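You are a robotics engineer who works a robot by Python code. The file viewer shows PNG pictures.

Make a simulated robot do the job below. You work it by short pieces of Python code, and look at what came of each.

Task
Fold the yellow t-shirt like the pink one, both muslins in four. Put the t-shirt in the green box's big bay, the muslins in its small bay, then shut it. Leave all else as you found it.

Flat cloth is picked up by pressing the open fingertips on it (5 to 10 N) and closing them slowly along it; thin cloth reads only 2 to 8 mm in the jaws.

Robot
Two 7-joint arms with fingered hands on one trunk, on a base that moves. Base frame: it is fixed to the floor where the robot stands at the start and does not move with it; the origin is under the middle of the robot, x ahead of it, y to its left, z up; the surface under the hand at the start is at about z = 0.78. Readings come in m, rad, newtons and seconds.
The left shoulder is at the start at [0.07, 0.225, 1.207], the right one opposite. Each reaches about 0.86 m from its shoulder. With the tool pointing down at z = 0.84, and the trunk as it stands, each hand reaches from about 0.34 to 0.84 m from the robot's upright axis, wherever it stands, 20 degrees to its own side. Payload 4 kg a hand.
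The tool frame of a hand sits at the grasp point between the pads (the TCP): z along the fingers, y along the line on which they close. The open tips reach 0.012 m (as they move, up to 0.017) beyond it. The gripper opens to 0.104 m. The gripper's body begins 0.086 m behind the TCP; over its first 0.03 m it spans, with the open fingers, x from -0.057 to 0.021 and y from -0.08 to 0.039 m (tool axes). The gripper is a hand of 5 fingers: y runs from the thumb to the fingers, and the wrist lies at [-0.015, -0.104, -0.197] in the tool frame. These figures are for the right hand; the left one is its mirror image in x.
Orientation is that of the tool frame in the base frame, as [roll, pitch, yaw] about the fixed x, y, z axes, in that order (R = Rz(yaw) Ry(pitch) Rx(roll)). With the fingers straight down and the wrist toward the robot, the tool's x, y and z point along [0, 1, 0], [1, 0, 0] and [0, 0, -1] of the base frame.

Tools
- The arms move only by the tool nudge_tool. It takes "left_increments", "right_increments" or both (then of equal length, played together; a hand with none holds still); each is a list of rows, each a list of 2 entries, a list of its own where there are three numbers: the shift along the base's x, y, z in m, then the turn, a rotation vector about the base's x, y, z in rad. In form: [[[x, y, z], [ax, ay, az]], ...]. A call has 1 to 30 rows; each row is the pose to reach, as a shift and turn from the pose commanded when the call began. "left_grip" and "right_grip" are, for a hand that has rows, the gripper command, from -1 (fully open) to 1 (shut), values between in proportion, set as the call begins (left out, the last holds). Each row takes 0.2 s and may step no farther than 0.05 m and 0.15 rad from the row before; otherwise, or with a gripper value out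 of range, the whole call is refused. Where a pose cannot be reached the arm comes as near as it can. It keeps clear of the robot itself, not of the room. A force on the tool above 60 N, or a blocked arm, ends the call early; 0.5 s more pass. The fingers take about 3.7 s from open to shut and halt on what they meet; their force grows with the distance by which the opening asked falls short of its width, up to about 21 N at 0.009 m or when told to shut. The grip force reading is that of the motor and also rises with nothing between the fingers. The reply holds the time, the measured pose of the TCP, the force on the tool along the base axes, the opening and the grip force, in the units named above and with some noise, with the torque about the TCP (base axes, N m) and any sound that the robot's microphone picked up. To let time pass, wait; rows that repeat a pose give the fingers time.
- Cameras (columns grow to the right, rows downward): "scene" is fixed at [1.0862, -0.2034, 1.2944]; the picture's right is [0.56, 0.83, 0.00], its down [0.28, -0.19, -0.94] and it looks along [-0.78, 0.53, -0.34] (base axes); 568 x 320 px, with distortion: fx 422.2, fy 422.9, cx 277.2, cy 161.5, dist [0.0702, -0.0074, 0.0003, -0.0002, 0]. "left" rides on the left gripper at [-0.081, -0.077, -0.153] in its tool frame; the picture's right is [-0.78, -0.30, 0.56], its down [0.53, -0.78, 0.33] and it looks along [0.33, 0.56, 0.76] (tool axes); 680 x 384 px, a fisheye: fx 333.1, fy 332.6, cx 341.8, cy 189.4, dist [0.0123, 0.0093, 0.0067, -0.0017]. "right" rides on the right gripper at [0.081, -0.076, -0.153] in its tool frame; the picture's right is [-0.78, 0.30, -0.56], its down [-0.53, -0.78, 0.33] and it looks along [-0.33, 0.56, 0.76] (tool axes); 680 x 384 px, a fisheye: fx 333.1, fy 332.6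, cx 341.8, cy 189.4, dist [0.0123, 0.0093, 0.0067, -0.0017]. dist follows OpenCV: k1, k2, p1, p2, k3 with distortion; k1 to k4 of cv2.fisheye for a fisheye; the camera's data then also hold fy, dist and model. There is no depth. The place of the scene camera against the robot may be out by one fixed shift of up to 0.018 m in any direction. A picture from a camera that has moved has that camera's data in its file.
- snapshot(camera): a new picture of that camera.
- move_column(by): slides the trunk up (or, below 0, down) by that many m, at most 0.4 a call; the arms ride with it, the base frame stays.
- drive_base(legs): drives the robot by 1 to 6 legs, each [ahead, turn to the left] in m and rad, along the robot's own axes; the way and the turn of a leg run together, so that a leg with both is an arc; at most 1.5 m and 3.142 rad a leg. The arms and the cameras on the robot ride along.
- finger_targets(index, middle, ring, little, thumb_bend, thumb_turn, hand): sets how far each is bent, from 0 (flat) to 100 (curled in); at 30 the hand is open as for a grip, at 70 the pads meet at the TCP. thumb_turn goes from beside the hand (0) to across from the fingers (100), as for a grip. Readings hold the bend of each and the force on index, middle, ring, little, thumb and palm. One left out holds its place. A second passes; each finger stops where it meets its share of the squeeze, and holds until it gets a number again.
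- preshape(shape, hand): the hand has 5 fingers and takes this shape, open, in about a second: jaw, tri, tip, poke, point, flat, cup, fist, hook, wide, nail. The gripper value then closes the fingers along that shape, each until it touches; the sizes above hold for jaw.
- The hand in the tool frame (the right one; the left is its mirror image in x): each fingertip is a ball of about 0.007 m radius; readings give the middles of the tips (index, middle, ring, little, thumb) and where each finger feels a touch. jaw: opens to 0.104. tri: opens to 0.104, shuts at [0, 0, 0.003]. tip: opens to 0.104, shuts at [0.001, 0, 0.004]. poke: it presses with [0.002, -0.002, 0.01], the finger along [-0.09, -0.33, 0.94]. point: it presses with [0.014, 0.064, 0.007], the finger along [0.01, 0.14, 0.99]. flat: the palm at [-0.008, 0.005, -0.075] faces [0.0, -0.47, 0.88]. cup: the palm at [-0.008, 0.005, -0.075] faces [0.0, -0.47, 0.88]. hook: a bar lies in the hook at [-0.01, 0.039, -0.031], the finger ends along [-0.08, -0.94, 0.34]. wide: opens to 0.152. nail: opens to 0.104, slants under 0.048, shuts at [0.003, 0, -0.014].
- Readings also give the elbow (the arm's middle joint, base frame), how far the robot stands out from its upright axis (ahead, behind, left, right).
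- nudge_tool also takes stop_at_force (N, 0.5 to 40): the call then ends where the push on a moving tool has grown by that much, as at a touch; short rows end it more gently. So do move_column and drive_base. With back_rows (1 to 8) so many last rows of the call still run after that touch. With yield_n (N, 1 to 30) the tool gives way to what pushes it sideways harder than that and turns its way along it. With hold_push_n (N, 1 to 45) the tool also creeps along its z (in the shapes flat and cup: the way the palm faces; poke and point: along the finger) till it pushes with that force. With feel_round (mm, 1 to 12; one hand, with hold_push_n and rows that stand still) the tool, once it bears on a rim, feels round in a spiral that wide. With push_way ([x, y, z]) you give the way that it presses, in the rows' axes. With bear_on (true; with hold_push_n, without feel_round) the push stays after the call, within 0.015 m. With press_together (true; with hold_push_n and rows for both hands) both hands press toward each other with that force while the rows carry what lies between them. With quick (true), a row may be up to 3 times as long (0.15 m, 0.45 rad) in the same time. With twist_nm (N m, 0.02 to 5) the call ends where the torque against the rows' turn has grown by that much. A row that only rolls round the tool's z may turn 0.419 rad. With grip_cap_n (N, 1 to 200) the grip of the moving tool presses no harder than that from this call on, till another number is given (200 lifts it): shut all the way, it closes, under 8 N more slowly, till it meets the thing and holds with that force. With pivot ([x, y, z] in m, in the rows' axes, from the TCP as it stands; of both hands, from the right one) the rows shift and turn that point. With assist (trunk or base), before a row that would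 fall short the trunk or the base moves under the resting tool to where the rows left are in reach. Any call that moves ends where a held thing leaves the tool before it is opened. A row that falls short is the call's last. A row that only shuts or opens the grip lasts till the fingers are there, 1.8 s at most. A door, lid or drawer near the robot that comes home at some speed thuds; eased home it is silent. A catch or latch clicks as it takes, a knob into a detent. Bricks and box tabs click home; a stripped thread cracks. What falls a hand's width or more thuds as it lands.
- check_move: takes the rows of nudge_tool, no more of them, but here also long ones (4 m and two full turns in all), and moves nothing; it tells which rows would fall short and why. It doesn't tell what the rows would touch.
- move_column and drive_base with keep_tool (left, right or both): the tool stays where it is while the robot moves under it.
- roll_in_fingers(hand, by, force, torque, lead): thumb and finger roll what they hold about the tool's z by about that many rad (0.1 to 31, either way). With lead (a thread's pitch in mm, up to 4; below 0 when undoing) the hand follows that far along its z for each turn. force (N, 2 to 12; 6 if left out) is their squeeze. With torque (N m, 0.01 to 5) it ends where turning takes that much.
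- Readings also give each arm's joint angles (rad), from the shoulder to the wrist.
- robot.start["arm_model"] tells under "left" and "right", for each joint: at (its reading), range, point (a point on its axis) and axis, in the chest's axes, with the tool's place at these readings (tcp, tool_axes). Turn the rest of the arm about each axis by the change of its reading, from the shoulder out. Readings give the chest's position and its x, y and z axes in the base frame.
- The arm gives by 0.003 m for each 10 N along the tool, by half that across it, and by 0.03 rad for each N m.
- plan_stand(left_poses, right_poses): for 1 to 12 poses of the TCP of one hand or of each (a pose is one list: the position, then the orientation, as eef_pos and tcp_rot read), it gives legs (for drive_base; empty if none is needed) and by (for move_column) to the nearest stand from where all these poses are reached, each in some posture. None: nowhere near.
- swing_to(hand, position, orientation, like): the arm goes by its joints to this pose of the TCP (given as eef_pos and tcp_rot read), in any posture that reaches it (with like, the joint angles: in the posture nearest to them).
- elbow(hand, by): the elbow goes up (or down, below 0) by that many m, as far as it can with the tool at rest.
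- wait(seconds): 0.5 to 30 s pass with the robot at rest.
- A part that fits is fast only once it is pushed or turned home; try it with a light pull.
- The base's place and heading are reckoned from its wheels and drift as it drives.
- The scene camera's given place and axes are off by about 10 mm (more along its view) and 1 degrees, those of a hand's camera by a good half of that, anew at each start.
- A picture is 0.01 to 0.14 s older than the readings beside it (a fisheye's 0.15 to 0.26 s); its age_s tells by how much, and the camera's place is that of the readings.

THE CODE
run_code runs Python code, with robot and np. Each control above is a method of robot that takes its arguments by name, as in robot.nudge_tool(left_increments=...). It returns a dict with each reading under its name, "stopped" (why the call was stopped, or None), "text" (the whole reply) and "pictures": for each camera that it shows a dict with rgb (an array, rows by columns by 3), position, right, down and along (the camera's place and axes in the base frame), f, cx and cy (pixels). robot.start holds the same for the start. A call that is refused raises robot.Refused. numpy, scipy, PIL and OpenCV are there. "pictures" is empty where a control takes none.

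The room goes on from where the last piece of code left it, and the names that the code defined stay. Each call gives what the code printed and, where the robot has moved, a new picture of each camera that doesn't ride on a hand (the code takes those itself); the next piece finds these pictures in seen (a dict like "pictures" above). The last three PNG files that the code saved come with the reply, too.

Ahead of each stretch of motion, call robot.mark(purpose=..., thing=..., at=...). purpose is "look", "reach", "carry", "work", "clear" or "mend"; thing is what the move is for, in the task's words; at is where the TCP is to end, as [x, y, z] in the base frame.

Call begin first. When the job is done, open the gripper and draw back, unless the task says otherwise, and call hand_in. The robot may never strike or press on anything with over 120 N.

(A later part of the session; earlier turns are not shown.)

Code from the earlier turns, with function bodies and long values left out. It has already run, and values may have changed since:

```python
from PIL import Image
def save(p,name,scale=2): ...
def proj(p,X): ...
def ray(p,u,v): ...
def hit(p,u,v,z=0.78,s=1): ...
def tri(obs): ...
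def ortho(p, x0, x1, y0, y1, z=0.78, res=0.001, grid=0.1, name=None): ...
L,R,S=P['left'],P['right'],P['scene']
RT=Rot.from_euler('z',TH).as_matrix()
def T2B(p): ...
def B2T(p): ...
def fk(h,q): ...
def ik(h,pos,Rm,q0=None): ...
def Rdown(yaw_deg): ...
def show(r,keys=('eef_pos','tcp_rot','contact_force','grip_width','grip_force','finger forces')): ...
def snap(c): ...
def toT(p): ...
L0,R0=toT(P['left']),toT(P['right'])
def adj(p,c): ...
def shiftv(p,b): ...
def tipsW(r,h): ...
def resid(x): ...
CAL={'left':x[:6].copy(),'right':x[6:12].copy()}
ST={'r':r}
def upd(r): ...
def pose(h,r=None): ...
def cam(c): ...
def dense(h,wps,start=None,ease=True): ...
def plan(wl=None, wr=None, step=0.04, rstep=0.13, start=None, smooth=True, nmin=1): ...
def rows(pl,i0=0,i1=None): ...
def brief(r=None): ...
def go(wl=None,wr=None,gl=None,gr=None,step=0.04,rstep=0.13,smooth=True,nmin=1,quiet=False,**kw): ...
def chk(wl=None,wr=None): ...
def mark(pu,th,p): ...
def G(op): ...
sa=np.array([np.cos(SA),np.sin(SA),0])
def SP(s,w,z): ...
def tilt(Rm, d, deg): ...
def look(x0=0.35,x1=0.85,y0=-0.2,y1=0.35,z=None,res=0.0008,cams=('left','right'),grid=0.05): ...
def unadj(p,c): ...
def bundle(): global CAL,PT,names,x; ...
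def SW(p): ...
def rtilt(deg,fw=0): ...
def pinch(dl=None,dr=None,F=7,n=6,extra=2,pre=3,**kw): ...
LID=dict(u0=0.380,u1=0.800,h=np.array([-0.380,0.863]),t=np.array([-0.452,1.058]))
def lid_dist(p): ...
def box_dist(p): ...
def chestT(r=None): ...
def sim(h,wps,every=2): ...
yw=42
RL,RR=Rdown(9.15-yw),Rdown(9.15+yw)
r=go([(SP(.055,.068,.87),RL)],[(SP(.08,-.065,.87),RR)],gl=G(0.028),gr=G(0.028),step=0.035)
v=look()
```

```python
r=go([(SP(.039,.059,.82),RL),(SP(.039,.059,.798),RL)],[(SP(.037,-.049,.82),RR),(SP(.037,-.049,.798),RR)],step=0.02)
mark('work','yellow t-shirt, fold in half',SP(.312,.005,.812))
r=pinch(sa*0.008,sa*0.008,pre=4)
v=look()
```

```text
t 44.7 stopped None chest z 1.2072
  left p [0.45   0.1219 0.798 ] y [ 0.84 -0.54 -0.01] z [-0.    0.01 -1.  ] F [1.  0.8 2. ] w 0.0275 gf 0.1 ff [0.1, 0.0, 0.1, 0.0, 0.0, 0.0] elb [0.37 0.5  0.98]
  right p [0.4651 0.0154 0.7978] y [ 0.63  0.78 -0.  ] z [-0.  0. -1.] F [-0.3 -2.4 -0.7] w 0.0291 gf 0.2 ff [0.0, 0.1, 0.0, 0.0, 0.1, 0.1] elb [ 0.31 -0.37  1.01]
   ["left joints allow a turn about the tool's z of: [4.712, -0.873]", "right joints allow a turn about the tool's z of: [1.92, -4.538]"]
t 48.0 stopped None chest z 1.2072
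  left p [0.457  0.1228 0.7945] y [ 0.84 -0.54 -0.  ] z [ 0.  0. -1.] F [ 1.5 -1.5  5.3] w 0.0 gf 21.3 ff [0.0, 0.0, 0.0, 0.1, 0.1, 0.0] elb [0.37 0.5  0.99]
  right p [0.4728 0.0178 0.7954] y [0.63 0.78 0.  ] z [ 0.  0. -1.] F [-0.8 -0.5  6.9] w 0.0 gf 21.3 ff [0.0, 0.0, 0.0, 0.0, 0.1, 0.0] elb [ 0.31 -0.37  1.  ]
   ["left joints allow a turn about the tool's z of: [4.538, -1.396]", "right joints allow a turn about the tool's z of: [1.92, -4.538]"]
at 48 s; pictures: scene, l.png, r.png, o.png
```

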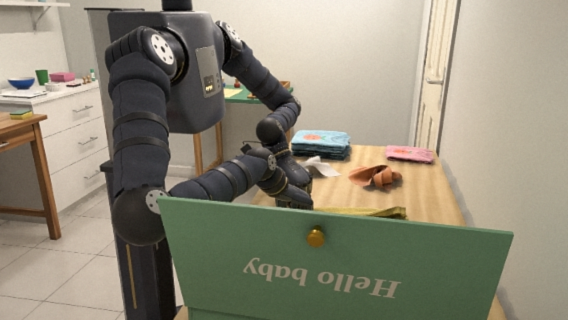

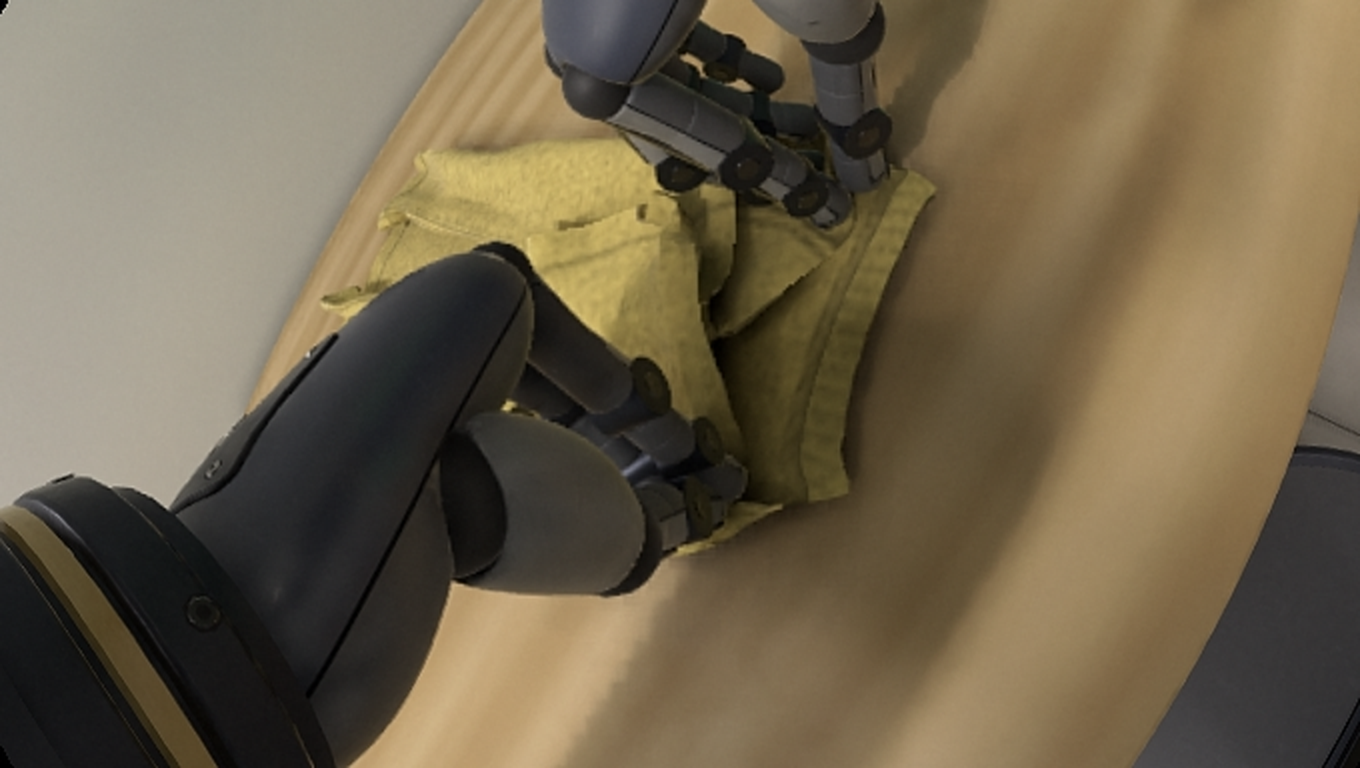

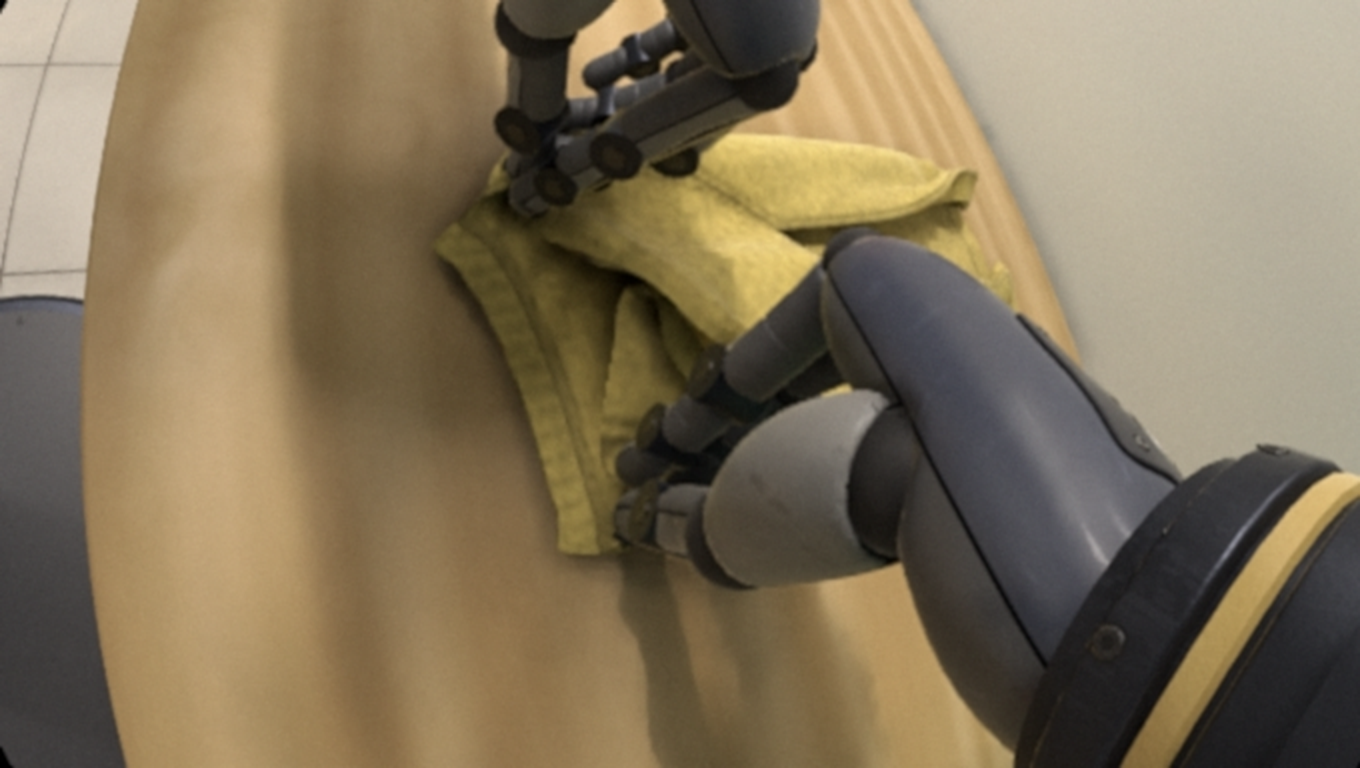

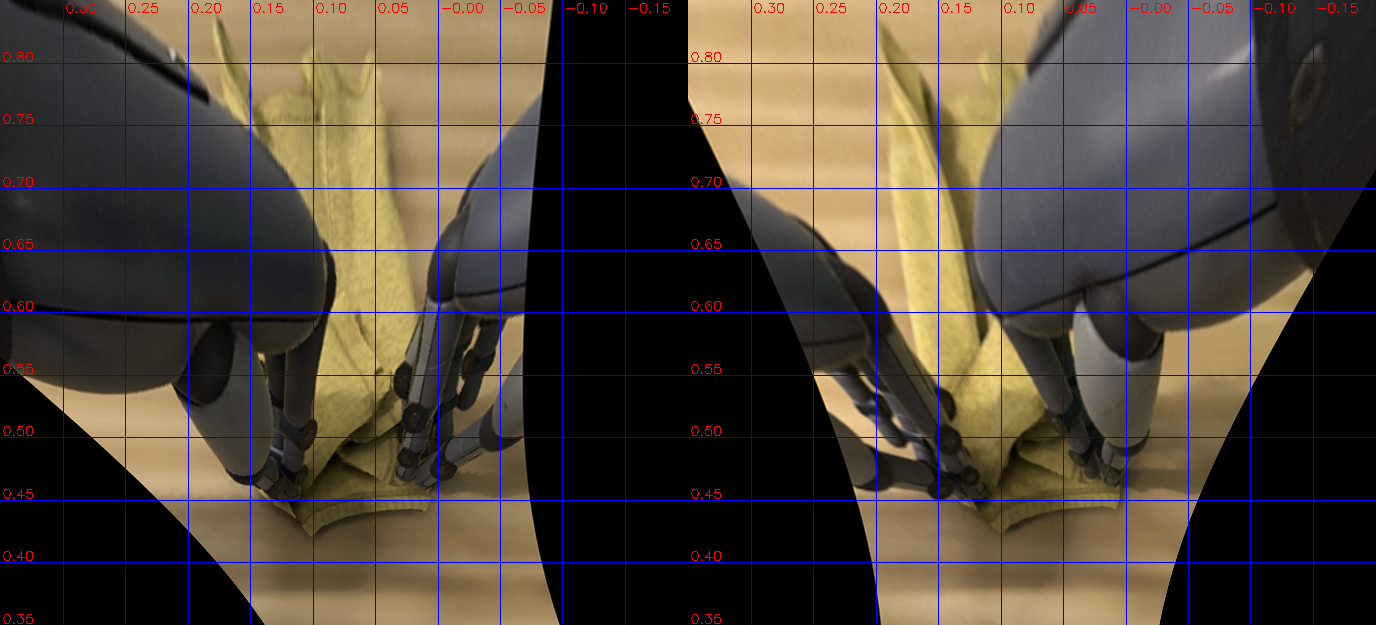

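```python
def hf(s,z,t,dw=0): return (SP(s,.059+dw,z),tilt(RL,sa,t)),(SP(s,-.049+dw,z),tilt(RR,sa,t))
W=[hf(.065,.825,3),hf(.115,.865,10),hf(.185,.882,19)]
r=go([w[0] for w in W],[w[1] for w in W],step=0.022)
print(lid_dist(B2T(r['right_elbow'])))
v=look()
```

```text
t 50.8 stopped None chest z 1.2074
  left p [0.5949 0.1463 0.8784] y [ 0.8  -0.55 -0.24] z [-0.32 -0.06 -0.95] F [ 0.7 -2.2  3. ] w 0.0 gf 3.0 ff [0.0, 0.0, 0.1, 0.0, 0.1, 0.0] elb [0.44 0.5  1.06]
  right p [0.6109 0.037  0.8784] y [ 0.58  0.77 -0.25] z [-0.32 -0.06 -0.95] F [-1.3 -0.5 -0.6] w 0.0 gf 21.3 ff [0.1, 0.0, 0.1, 0.0, 0.0, 0.0] elb [ 0.44 -0.29  1.04]
   ["left joints allow a turn about the tool's z of: [3.142, -2.618]", "right joints allow a turn about the tool's z of: [3.142, -2.618]"]
0.14830322045769023
at 51 s; pictures: scene, l.png, r.png, o.png
```

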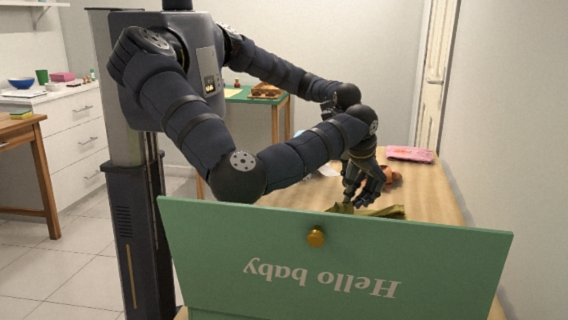

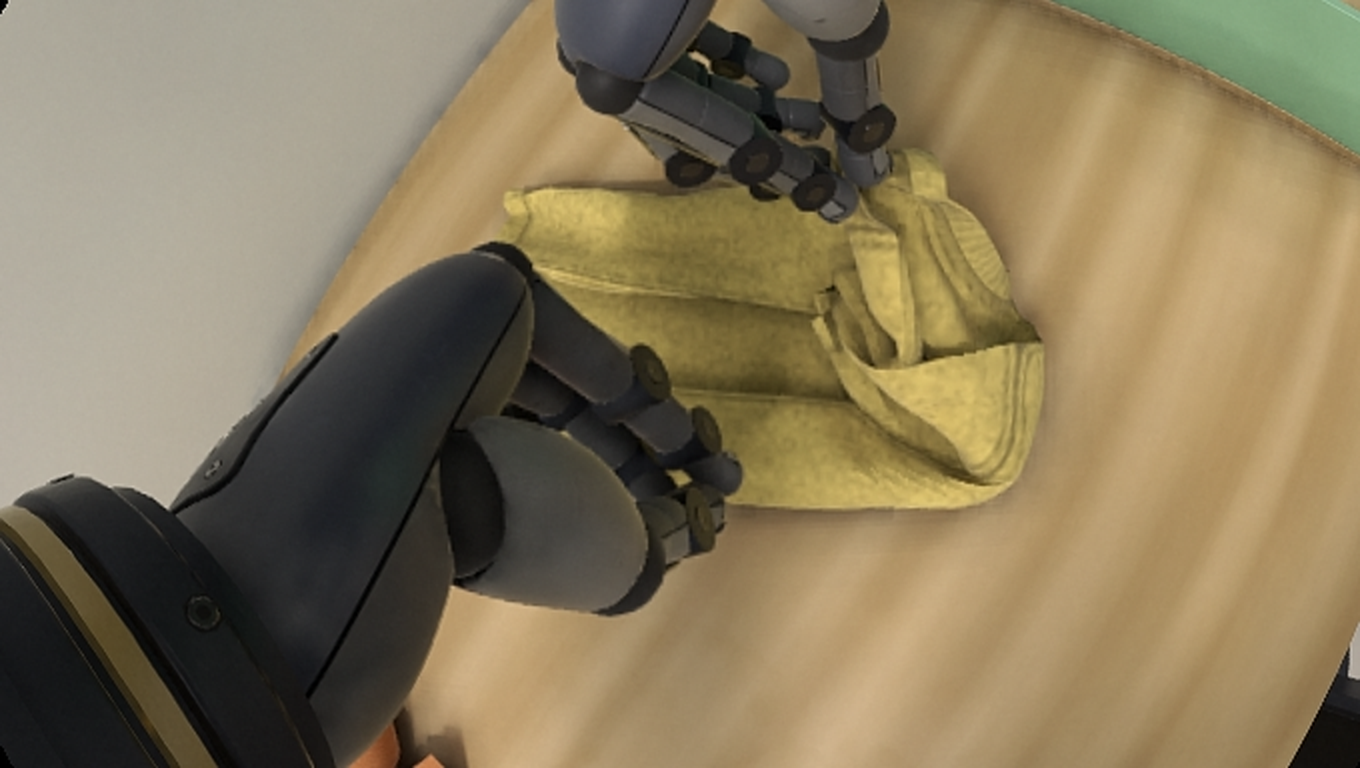

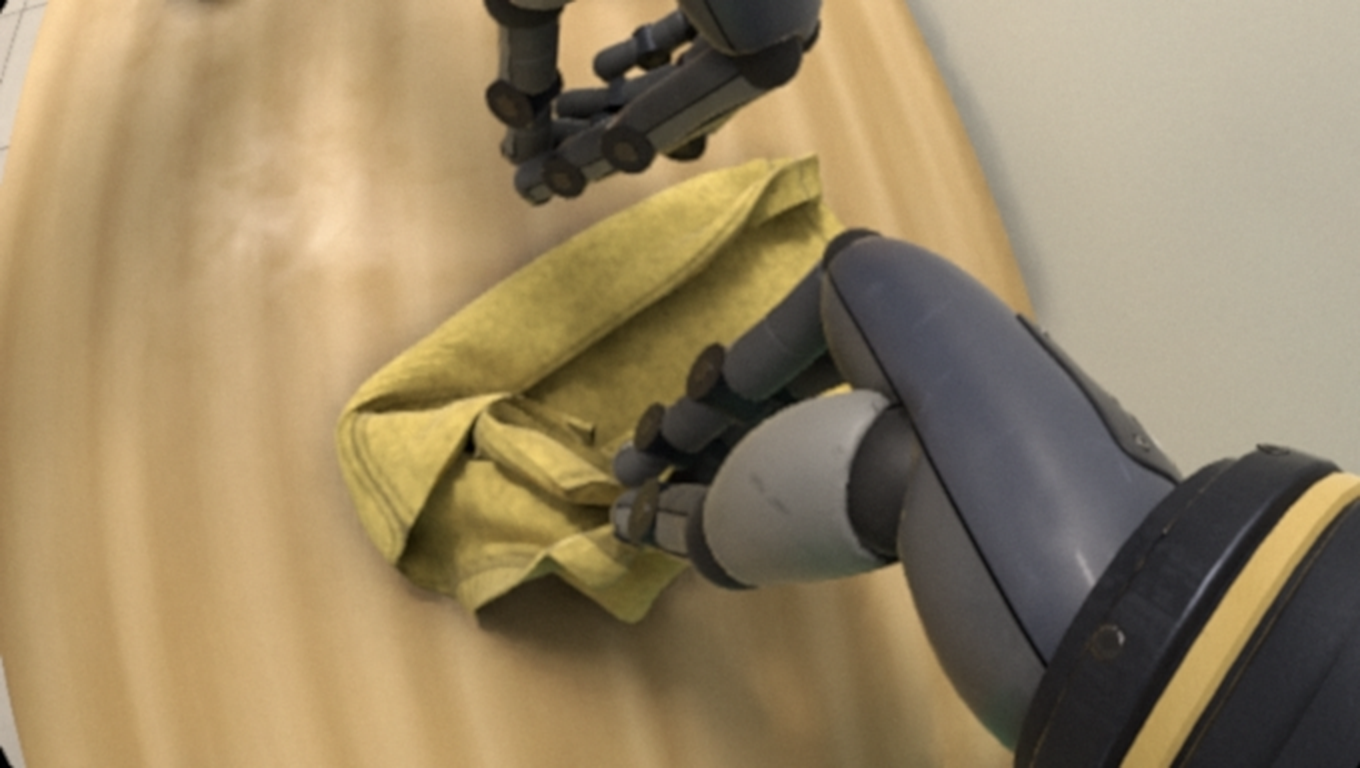

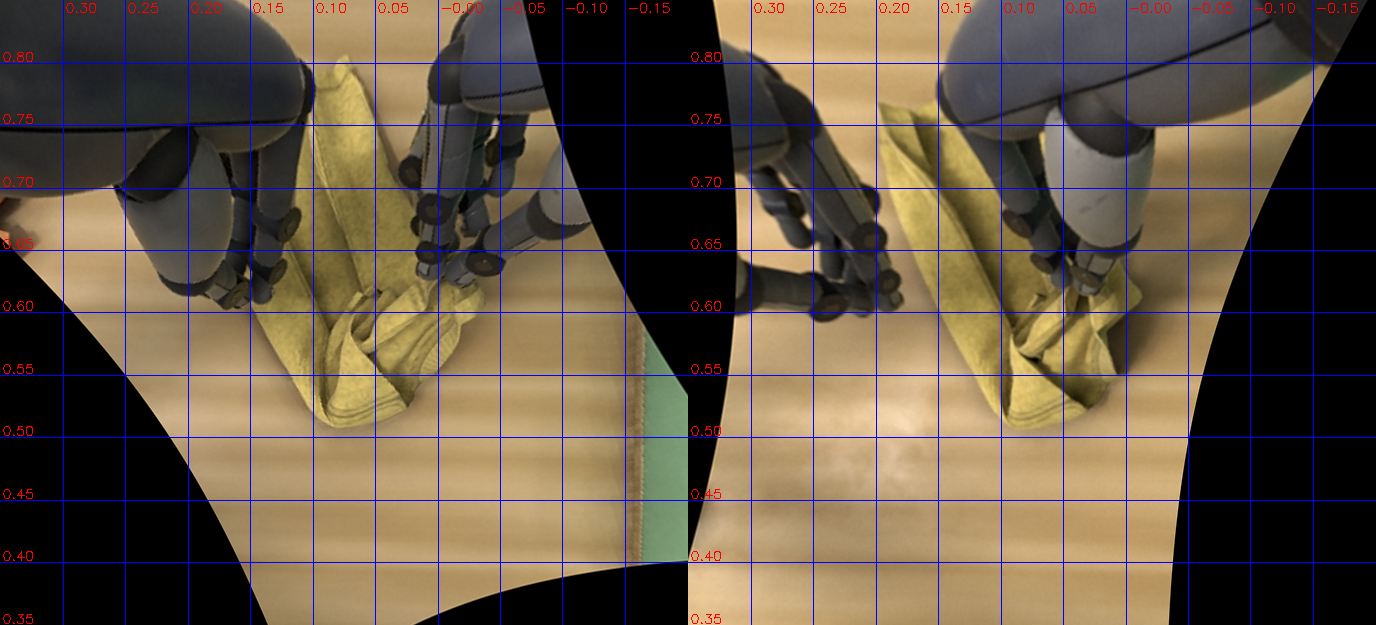

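```python
print(ST['r']['text'])
a=Image.fromarray(v['left']['rgb']).crop((380,40,560,280)).resize((720,960),Image.LANCZOS)
b=Image.fromarray(v['right']['rgb']).crop((160,100,360,340)).resize((800,960),Image.LANCZOS)
Image.fromarray(np.hstack([np.array(a),np.array(b)])).save('c.png')
```

```text
t: 50.8
left_eef_pos: [0.3371, 0.5115, 0.8784]
left_tcp_rot: [-2.895, 0.222, 1.775]
left_contact_force: [2.0, -1.2, 3.0]
left_wrist_torque: [0.21, 0.39, -0.01]
left_grip_width: 0.0
left_grip_force: 3.0
left_shape: jaw
left_bend: [68.0, 71.0, 71.0, 71.0, 72.0, 100.0]
left_finger forces: [0.0, 0.0, 0.1, 0.0, 0.1, 0.0]
left_fingertips: [[-0.0068, 0.0055, 0.0054], [0.0123, 0.0024, 0.0033], [0.028, 0.0041, 0.0], [0.0424, 0.0066, -0.0117], [0.0006, -0.003, 0.0004]]
left_joint angles: [0.997, 0.63, -1.237, 1.878, 1.073, -1.227, 0.649]
left_elbow: [-0.02, 0.6639, 1.062]
right_eef_pos: [0.4231, 0.4422, 0.8784]
right_tcp_rot: [-2.886, -0.215, -3.096]
right_contact_force: [-0.6, -1.3, -0.6]
right_wrist_torque: [0.3, 0.05, -0.13]
right_grip_width: 0.0
right_grip_force: 21.3
right_shape: jaw
right_bend: [68.0, 70.0, 72.0, 72.0, 70.0, 100.0]
right_finger forces: [0.1, 0.0, 0.1, 0.0, 0.0, 0.0]
right_fingertips: [[0.0061, 0.0035, 0.005], [-0.0105, 0.0059, 0.0046], [-0.0262, -0.0002, 0.0], [-0.0426, 0.0016, -0.0126], [-0.0002, -0.0094, 0.0035]]
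right_joint angles: [0.939, 0.56, -1.087, 1.721, 1.216, -1.326, 0.157]
right_elbow: [0.52, 0.088, 1.044]
left joints allow a turn about the tool's z of: [3.142, -2.618]
right joints allow a turn about the tool's z of: [3.142, -2.618]
trunk travel left (down, up): [-0.702, 0.238]
robot x, y, heading: [0.0324, 0.1567, 0.748]
stands out: [0.57, 0.27, 0.48, 0.46]
chest position: [0.0314, 0.1593, 1.2074]
chest axes: [[0.7314, 0.6819, 0.0001], [-0.6819, 0.7314, 0.0], [-0.0001, 0.0, 1.0]]
at 51 s; pictures: c.png
```

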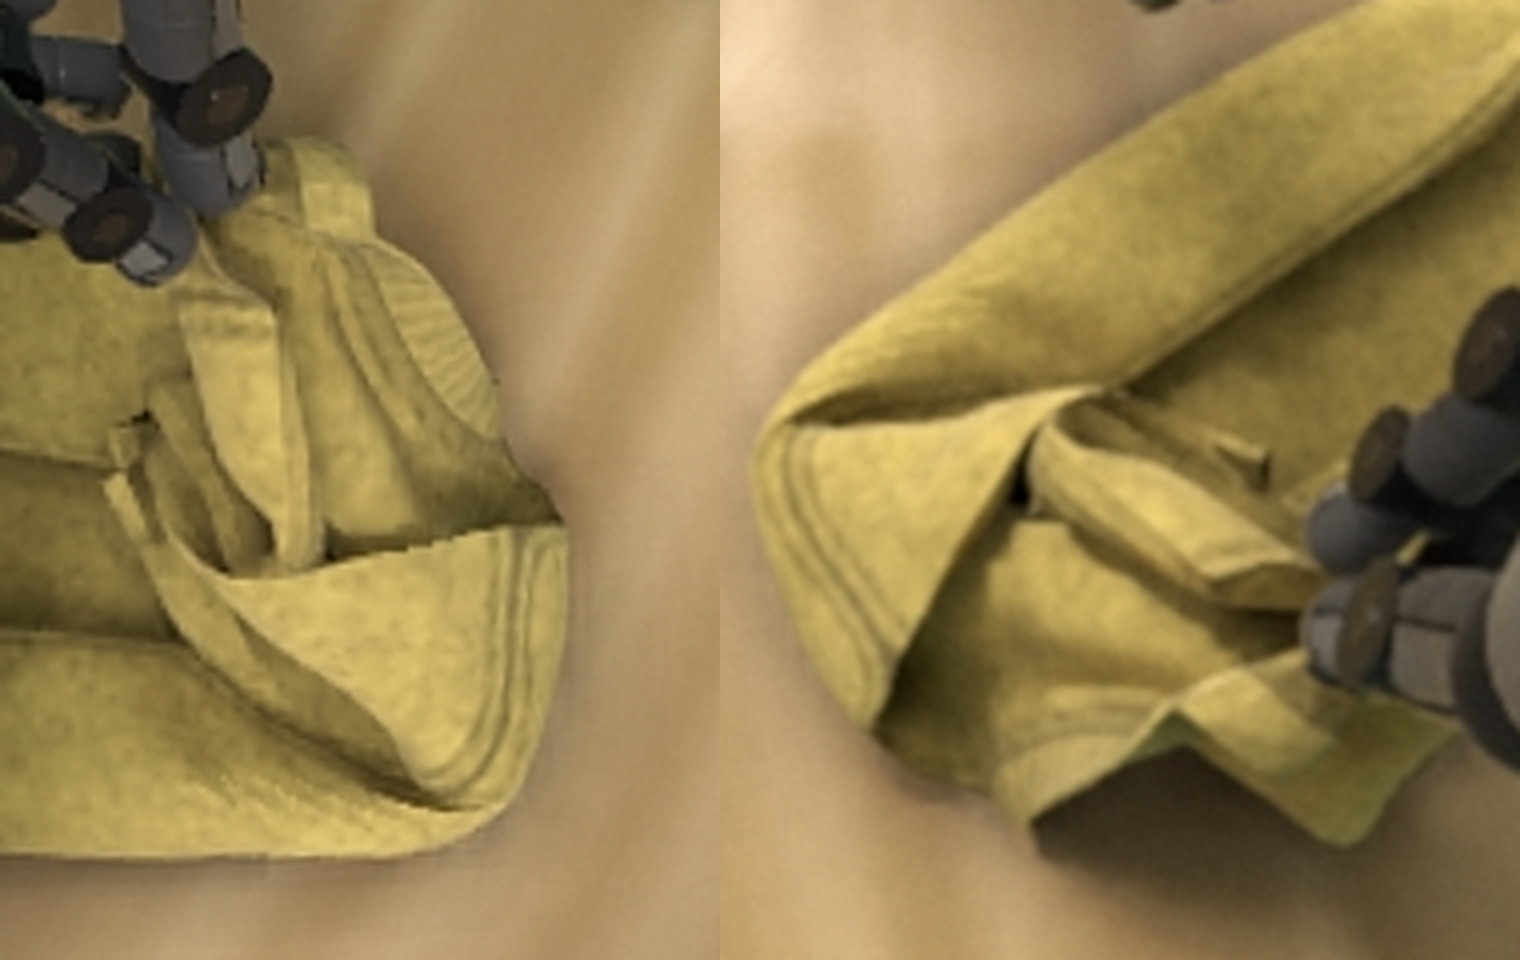

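```python
mark('mend','yellow t-shirt, lay the collar end back',SP(.04,-.049,.80))
wr=[(SP(.12,-.052,.862),tilt(RR,sa,10)),(SP(.065,-.052,.825),tilt(RR,sa,3)),(SP(.036,-.047,.806),RR)]
wl=[(SP(.13,.07,.88),tilt(RL,sa,10)),(SP(.08,.075,.875),tilt(RL,sa,3)),(SP(.05,.075,.87),RL)]
r=go(wl,wr,gl=G(0.03),step=0.022)
v=look()
```

```text
t 52.9 stopped None chest z 1.2066
  left p [0.4582 0.139  0.8712] y [ 0.84 -0.54 -0.  ] z [-0.  0. -1.] F [ 0.1 -1.4  2.8] w 0.0285 gf 0.0 ff [0.0, 0.1, 0.0, 0.1, 0.1, 0.1] elb [0.39 0.51 1.02]
  right p [0.4641 0.0164 0.8059] y [0.63 0.78 0.  ] z [-0.    0.01 -1.  ] F [-0.1 -1.4  0.9] w 0.0 gf 20.7 ff [0.0, 0.1, 0.0, 0.0, 0.1, 0.0] elb [ 0.31 -0.37  1.01]
   ["left joints allow a turn about the tool's z of: [4.538, -0.524]", "right joints allow a turn about the tool's z of: [1.92, -2.967]"]
at 53 s; pictures: scene, l.png, r.png, o.png
```

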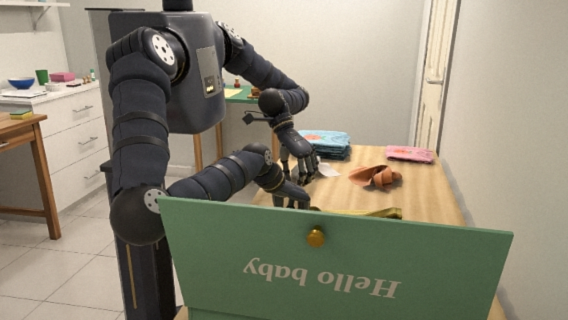

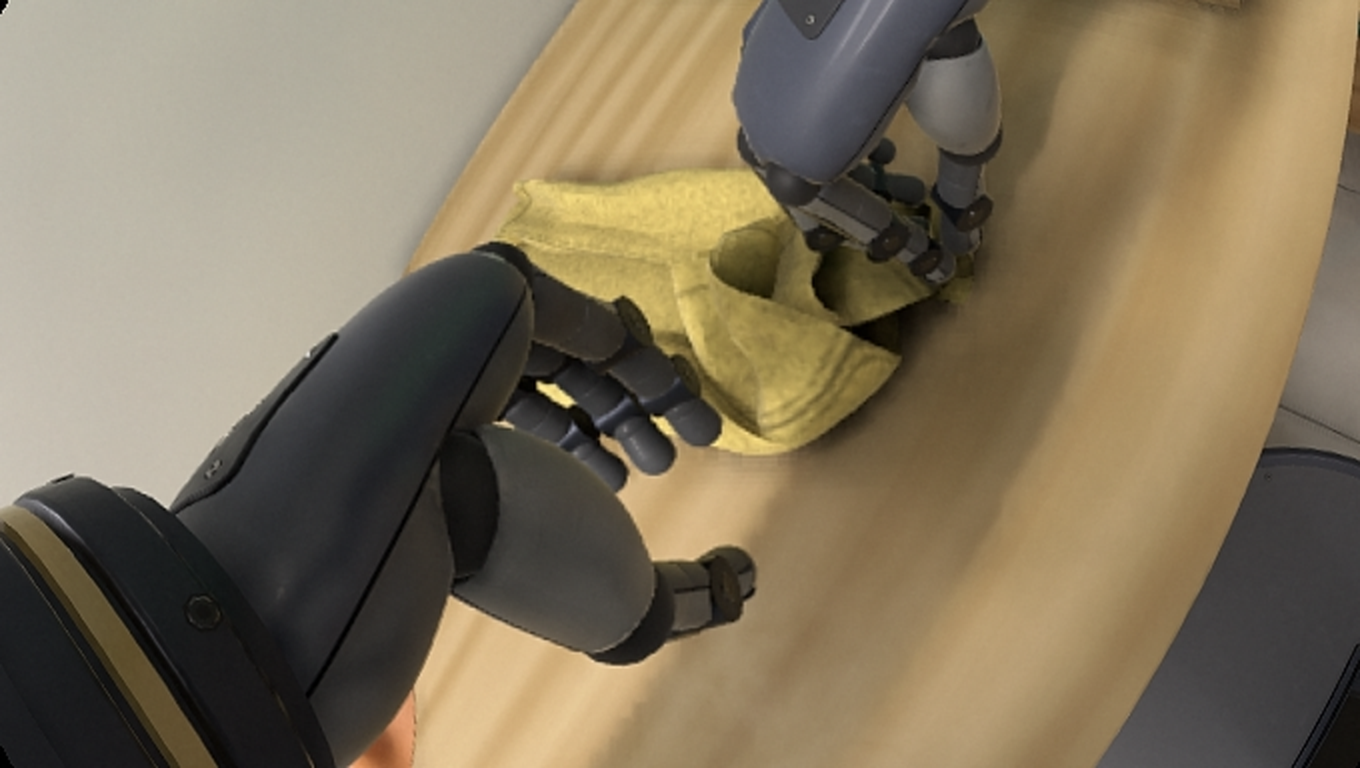

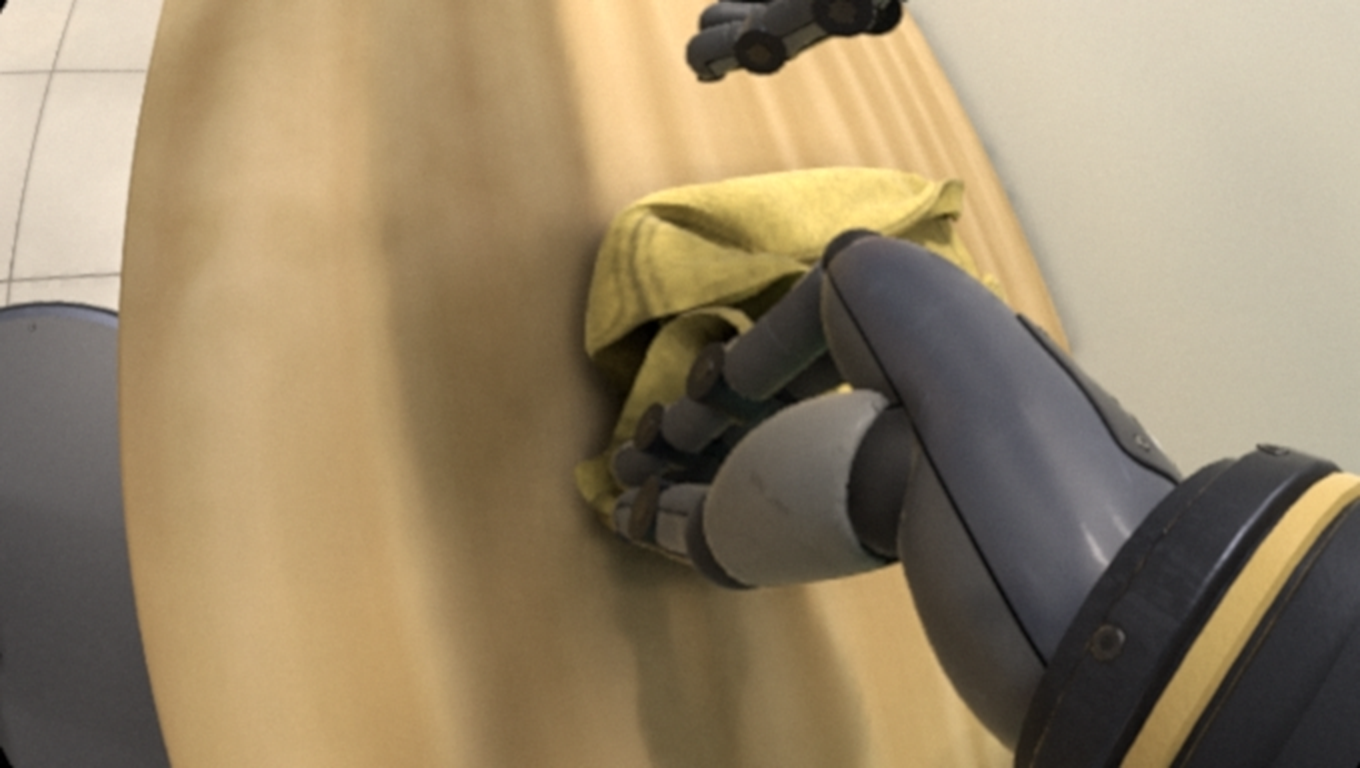

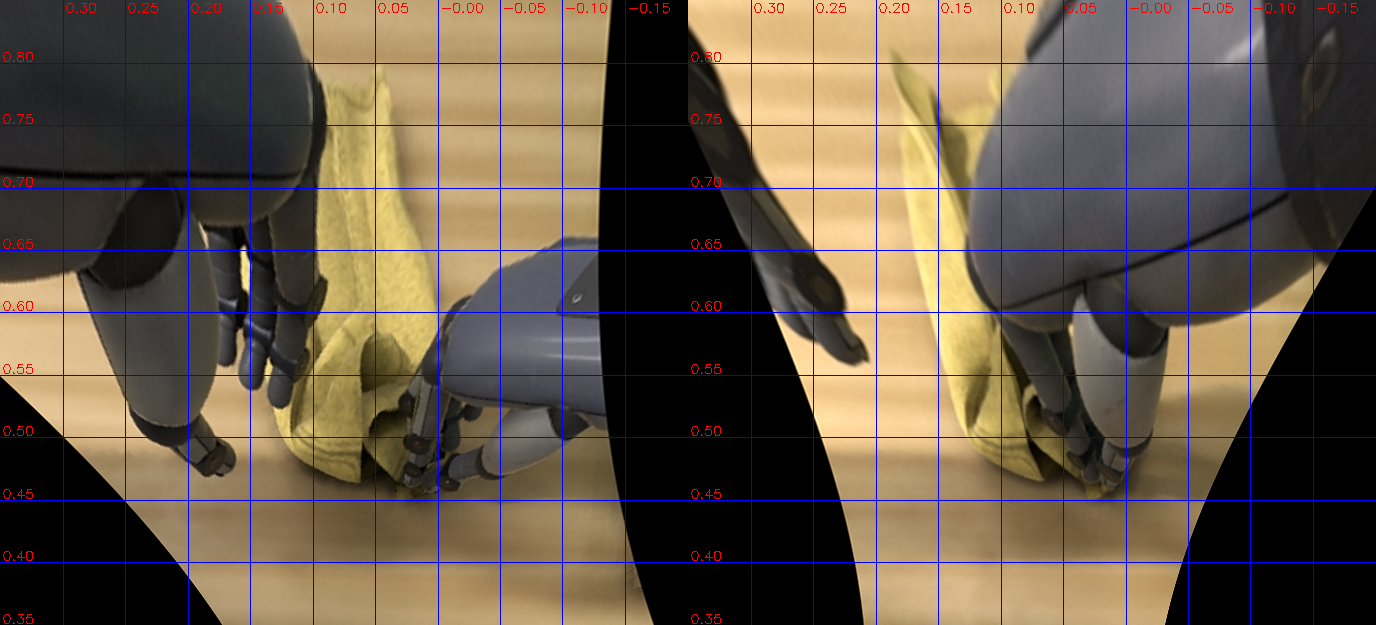

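```python
sim('right',[(np.array([0.455,-0.03,0.82]),RR)])
r=go([(np.array([0.46,0.115,0.87]),RL)],[(np.array([0.455,-0.03,0.82]),RR)],step=0.015)
v=look(0.38,0.68,-0.1,0.2,res=0.0004,z=0.79,grid=0.02)
```

```text
0 tcp [0.464 0.016 0.806] elb [ 0.31 -0.37  1.01] wr [ 0.41 -0.08  1.  ] lid 0.091 box 0.142 err 0.000
2 tcp [ 0.455 -0.03   0.82 ] elb [ 0.29 -0.41  1.05] wr [ 0.4  -0.12  1.02] lid 0.100 box 0.160 err 0.000
t 55.0 stopped None chest z 1.2065
  left p [0.4607 0.1149 0.8702] y [ 0.84 -0.54 -0.  ] z [-0. -0. -1.] F [ 0.6 -1.3  1.5] w 0.0285 gf 0.0 ff [0.0, 0.1, 0.0, 0.0, 0.0, 0.1] elb [0.4  0.49 1.01]
  right p [ 0.4555 -0.0297  0.82  ] y [ 0.62  0.78 -0.01] z [-0.   -0.01 -1.  ] F [-0.9 -1.2  0. ] w 0.0 gf 21.2 ff [0.1, 0.0, 0.1, 0.0, 0.0, 0.0] elb [ 0.29 -0.41  1.05]
   ["left joints allow a turn about the tool's z of: [4.363, -0.524]", "right joints allow a turn about the tool's z of: [1.92, -4.538]"]
at 55 s; pictures: scene, l.png, r.png, o.png
```

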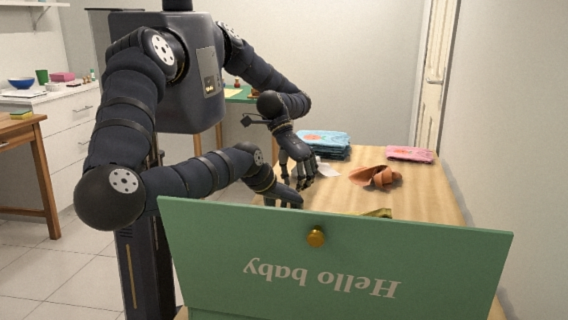

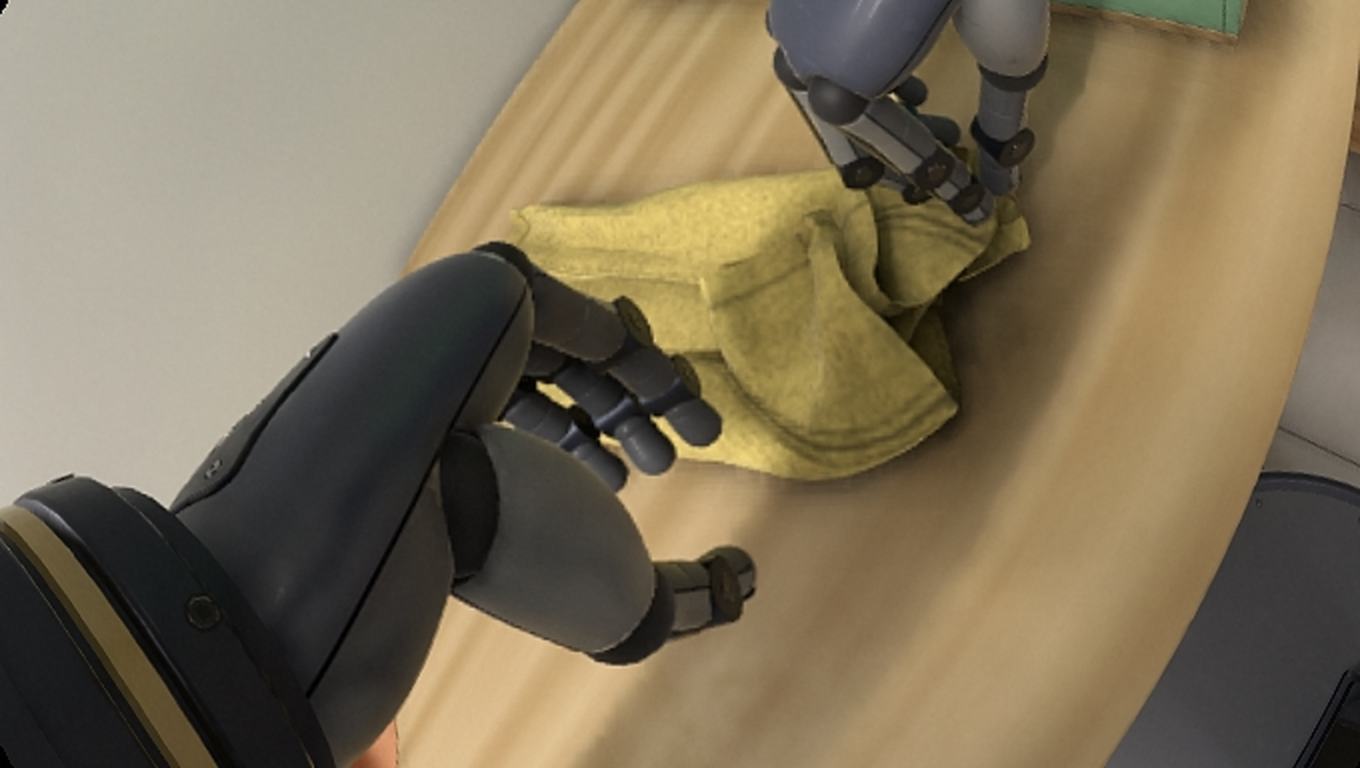

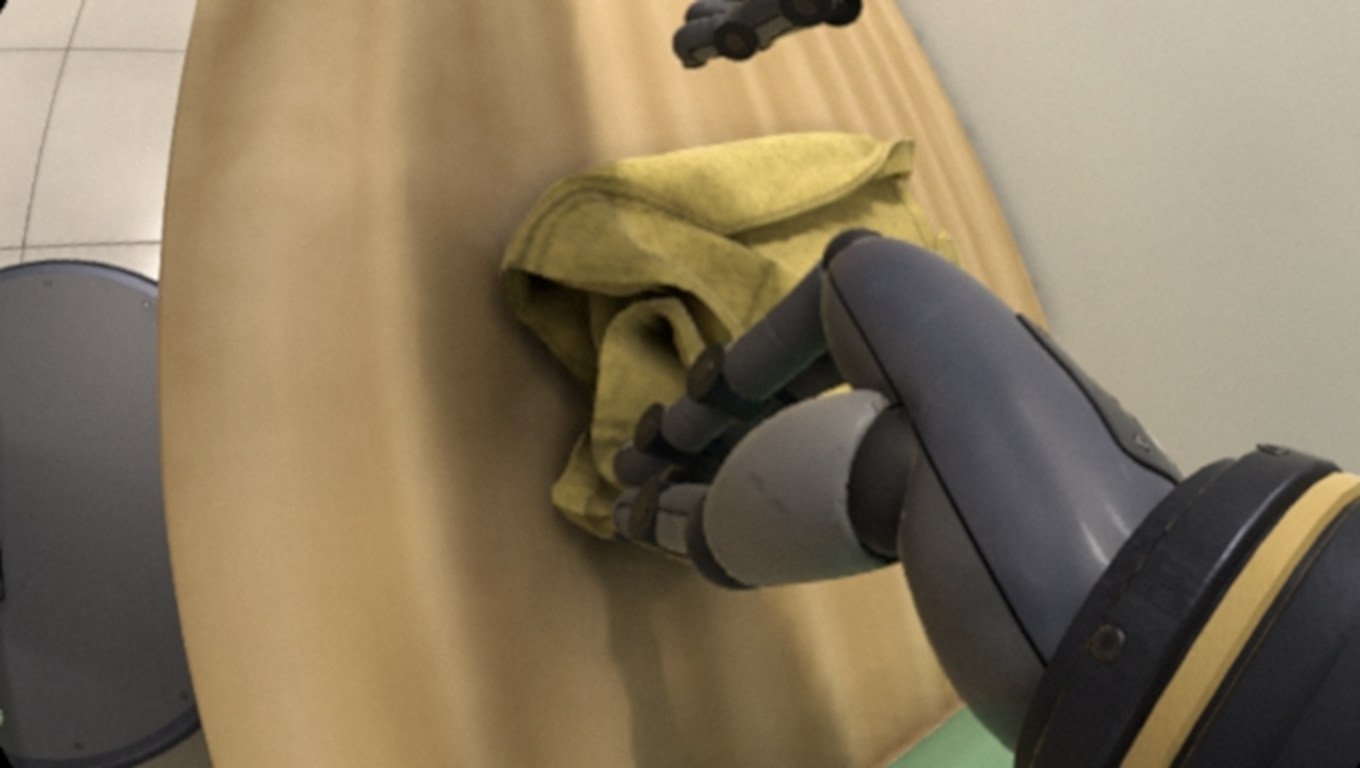

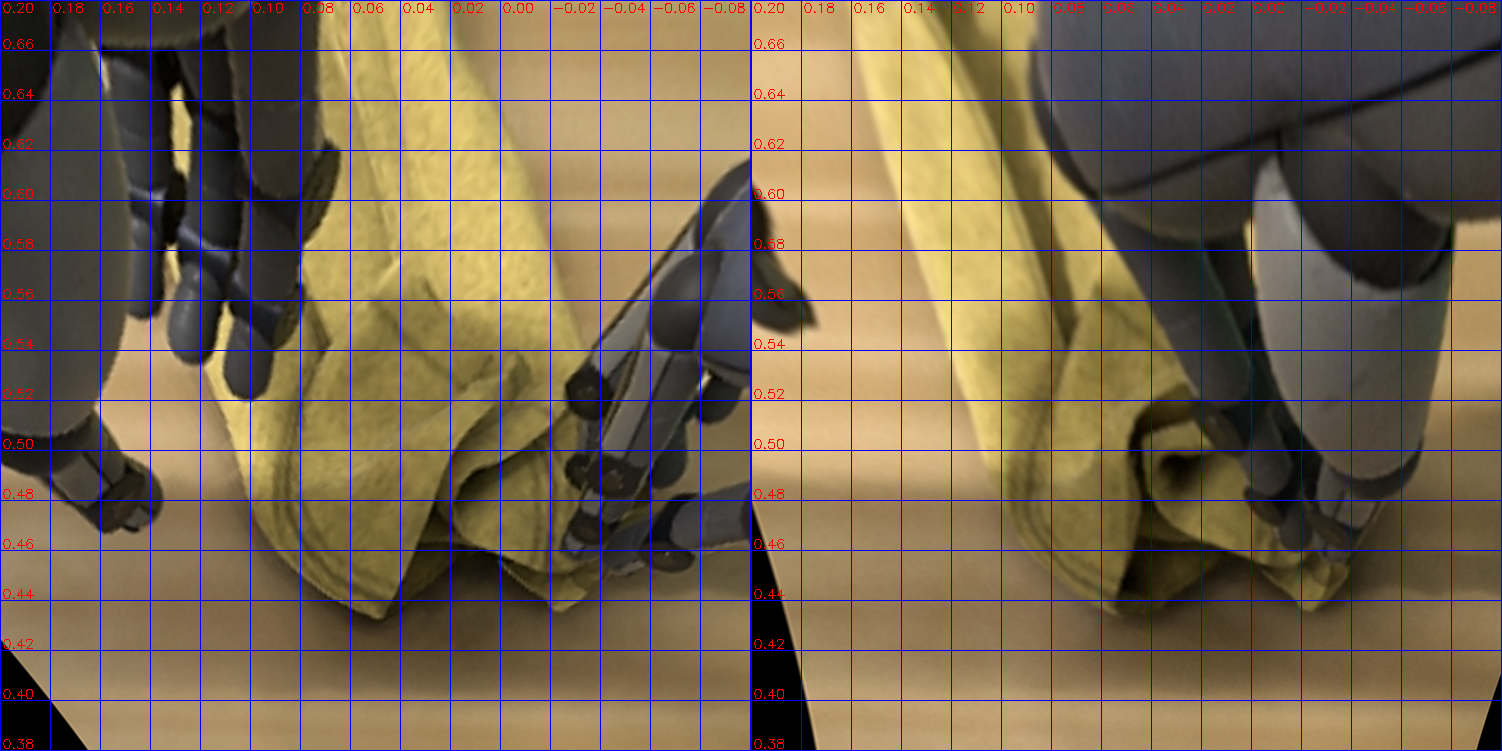

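```python
print(tri([(v['left'],958,410,2),(v['right'],503,268,2)]))
RL2=Rdown(-28)
tg=np.array([0.446,0.070,0.80])
c=chk([(tg+[0,0.005,0.03],RL2),(tg-[0,0,0.007],RL2)])
if 'every row' in c['text']:
    mark('mend','yellow t-shirt, left shoulder',tg)
    r=go([(tg+[0,0.005,0.03],RL2),(tg,RL2)],None,gl=G(0.026),step=0.02)
    r=pinch(np.array([0.006,-0.002,0]),None,pre=4,grip_cap_n=11)
    print(r['left_fingertips'])
    v=look(0.38,0.68,-0.1,0.2,res=0.0004,z=0.79,grid=0.02)
```

```text
(array([0.4301, 0.0497, 0.7985]), [0.0008575184552303567, 0.0008575184552301464])
every row is in reach
left fingertips at the last pose, as now bent (base frame): [[0.302, 0.354, 0.788], [0.299, 0.37, 0.789], [0.295, 0.387, 0.793], [0.292, 0.402, 0.805], [0.257, 0.348, 0.79]]
t 56.4 stopped None chest z 1.2066
  left p [0.4453 0.0693 0.7997] y [ 0.88 -0.47  0.  ] z [ 0.  0. -1.] F [0.4 0.4 3.9] w 0.0272 gf 0.0 ff [0.0, 0.0, 0.1, 0.0, 0.1, 0.0] elb [0.39 0.44 0.96]
  right p [ 0.4553 -0.0296  0.8201] y [ 0.62  0.78 -0.01] z [-0.   -0.01 -1.  ] F [-1.2 -1.3  0.5] w 0.0 gf 21.5 ff [0.0, 0.0, 0.1, 0.1, 0.1, 0.0] elb [ 0.29 -0.41  1.05]
   ["left joints allow a turn about the tool's z of: [3.84, -0.698]"]
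t 59.9 stopped None chest z 1.2065
  left p [0.4519 0.0675 0.7946] y [ 0.88 -0.47  0.  ] z [ 0.  0. -1.] F [ 0.  -0.7  5.4] w 0.0 gf 10.8 ff [0.0, 0.1, 0.0, 0.1, 0.1, 0.1] elb [0.39 0.44 0.96]
  right p [ 0.4554 -0.0298  0.8199] y [ 0.62  0.78 -0.01] z [-0.   -0.01 -1.  ] F [-1.3 -1.4  0.7] w 0.0 gf 21.0 ff [0.0, 0.1, 0.0, 0.0, 0.0, 0.0] elb [ 0.29 -0.41  1.05]
   ["left joints allow a turn about the tool's z of: [3.84, -1.047]"]
[[-0.0052, 0.0, 0.0026], [0.0109, 0.0006, 0.0035], [0.028, 0.0006, -0.0004], [0.0426, 0.0008, -0.0121], [0.0026, -0.0054, 0.0029]]
at 60 s; pictures: scene, l.png, r.png, o.png
```

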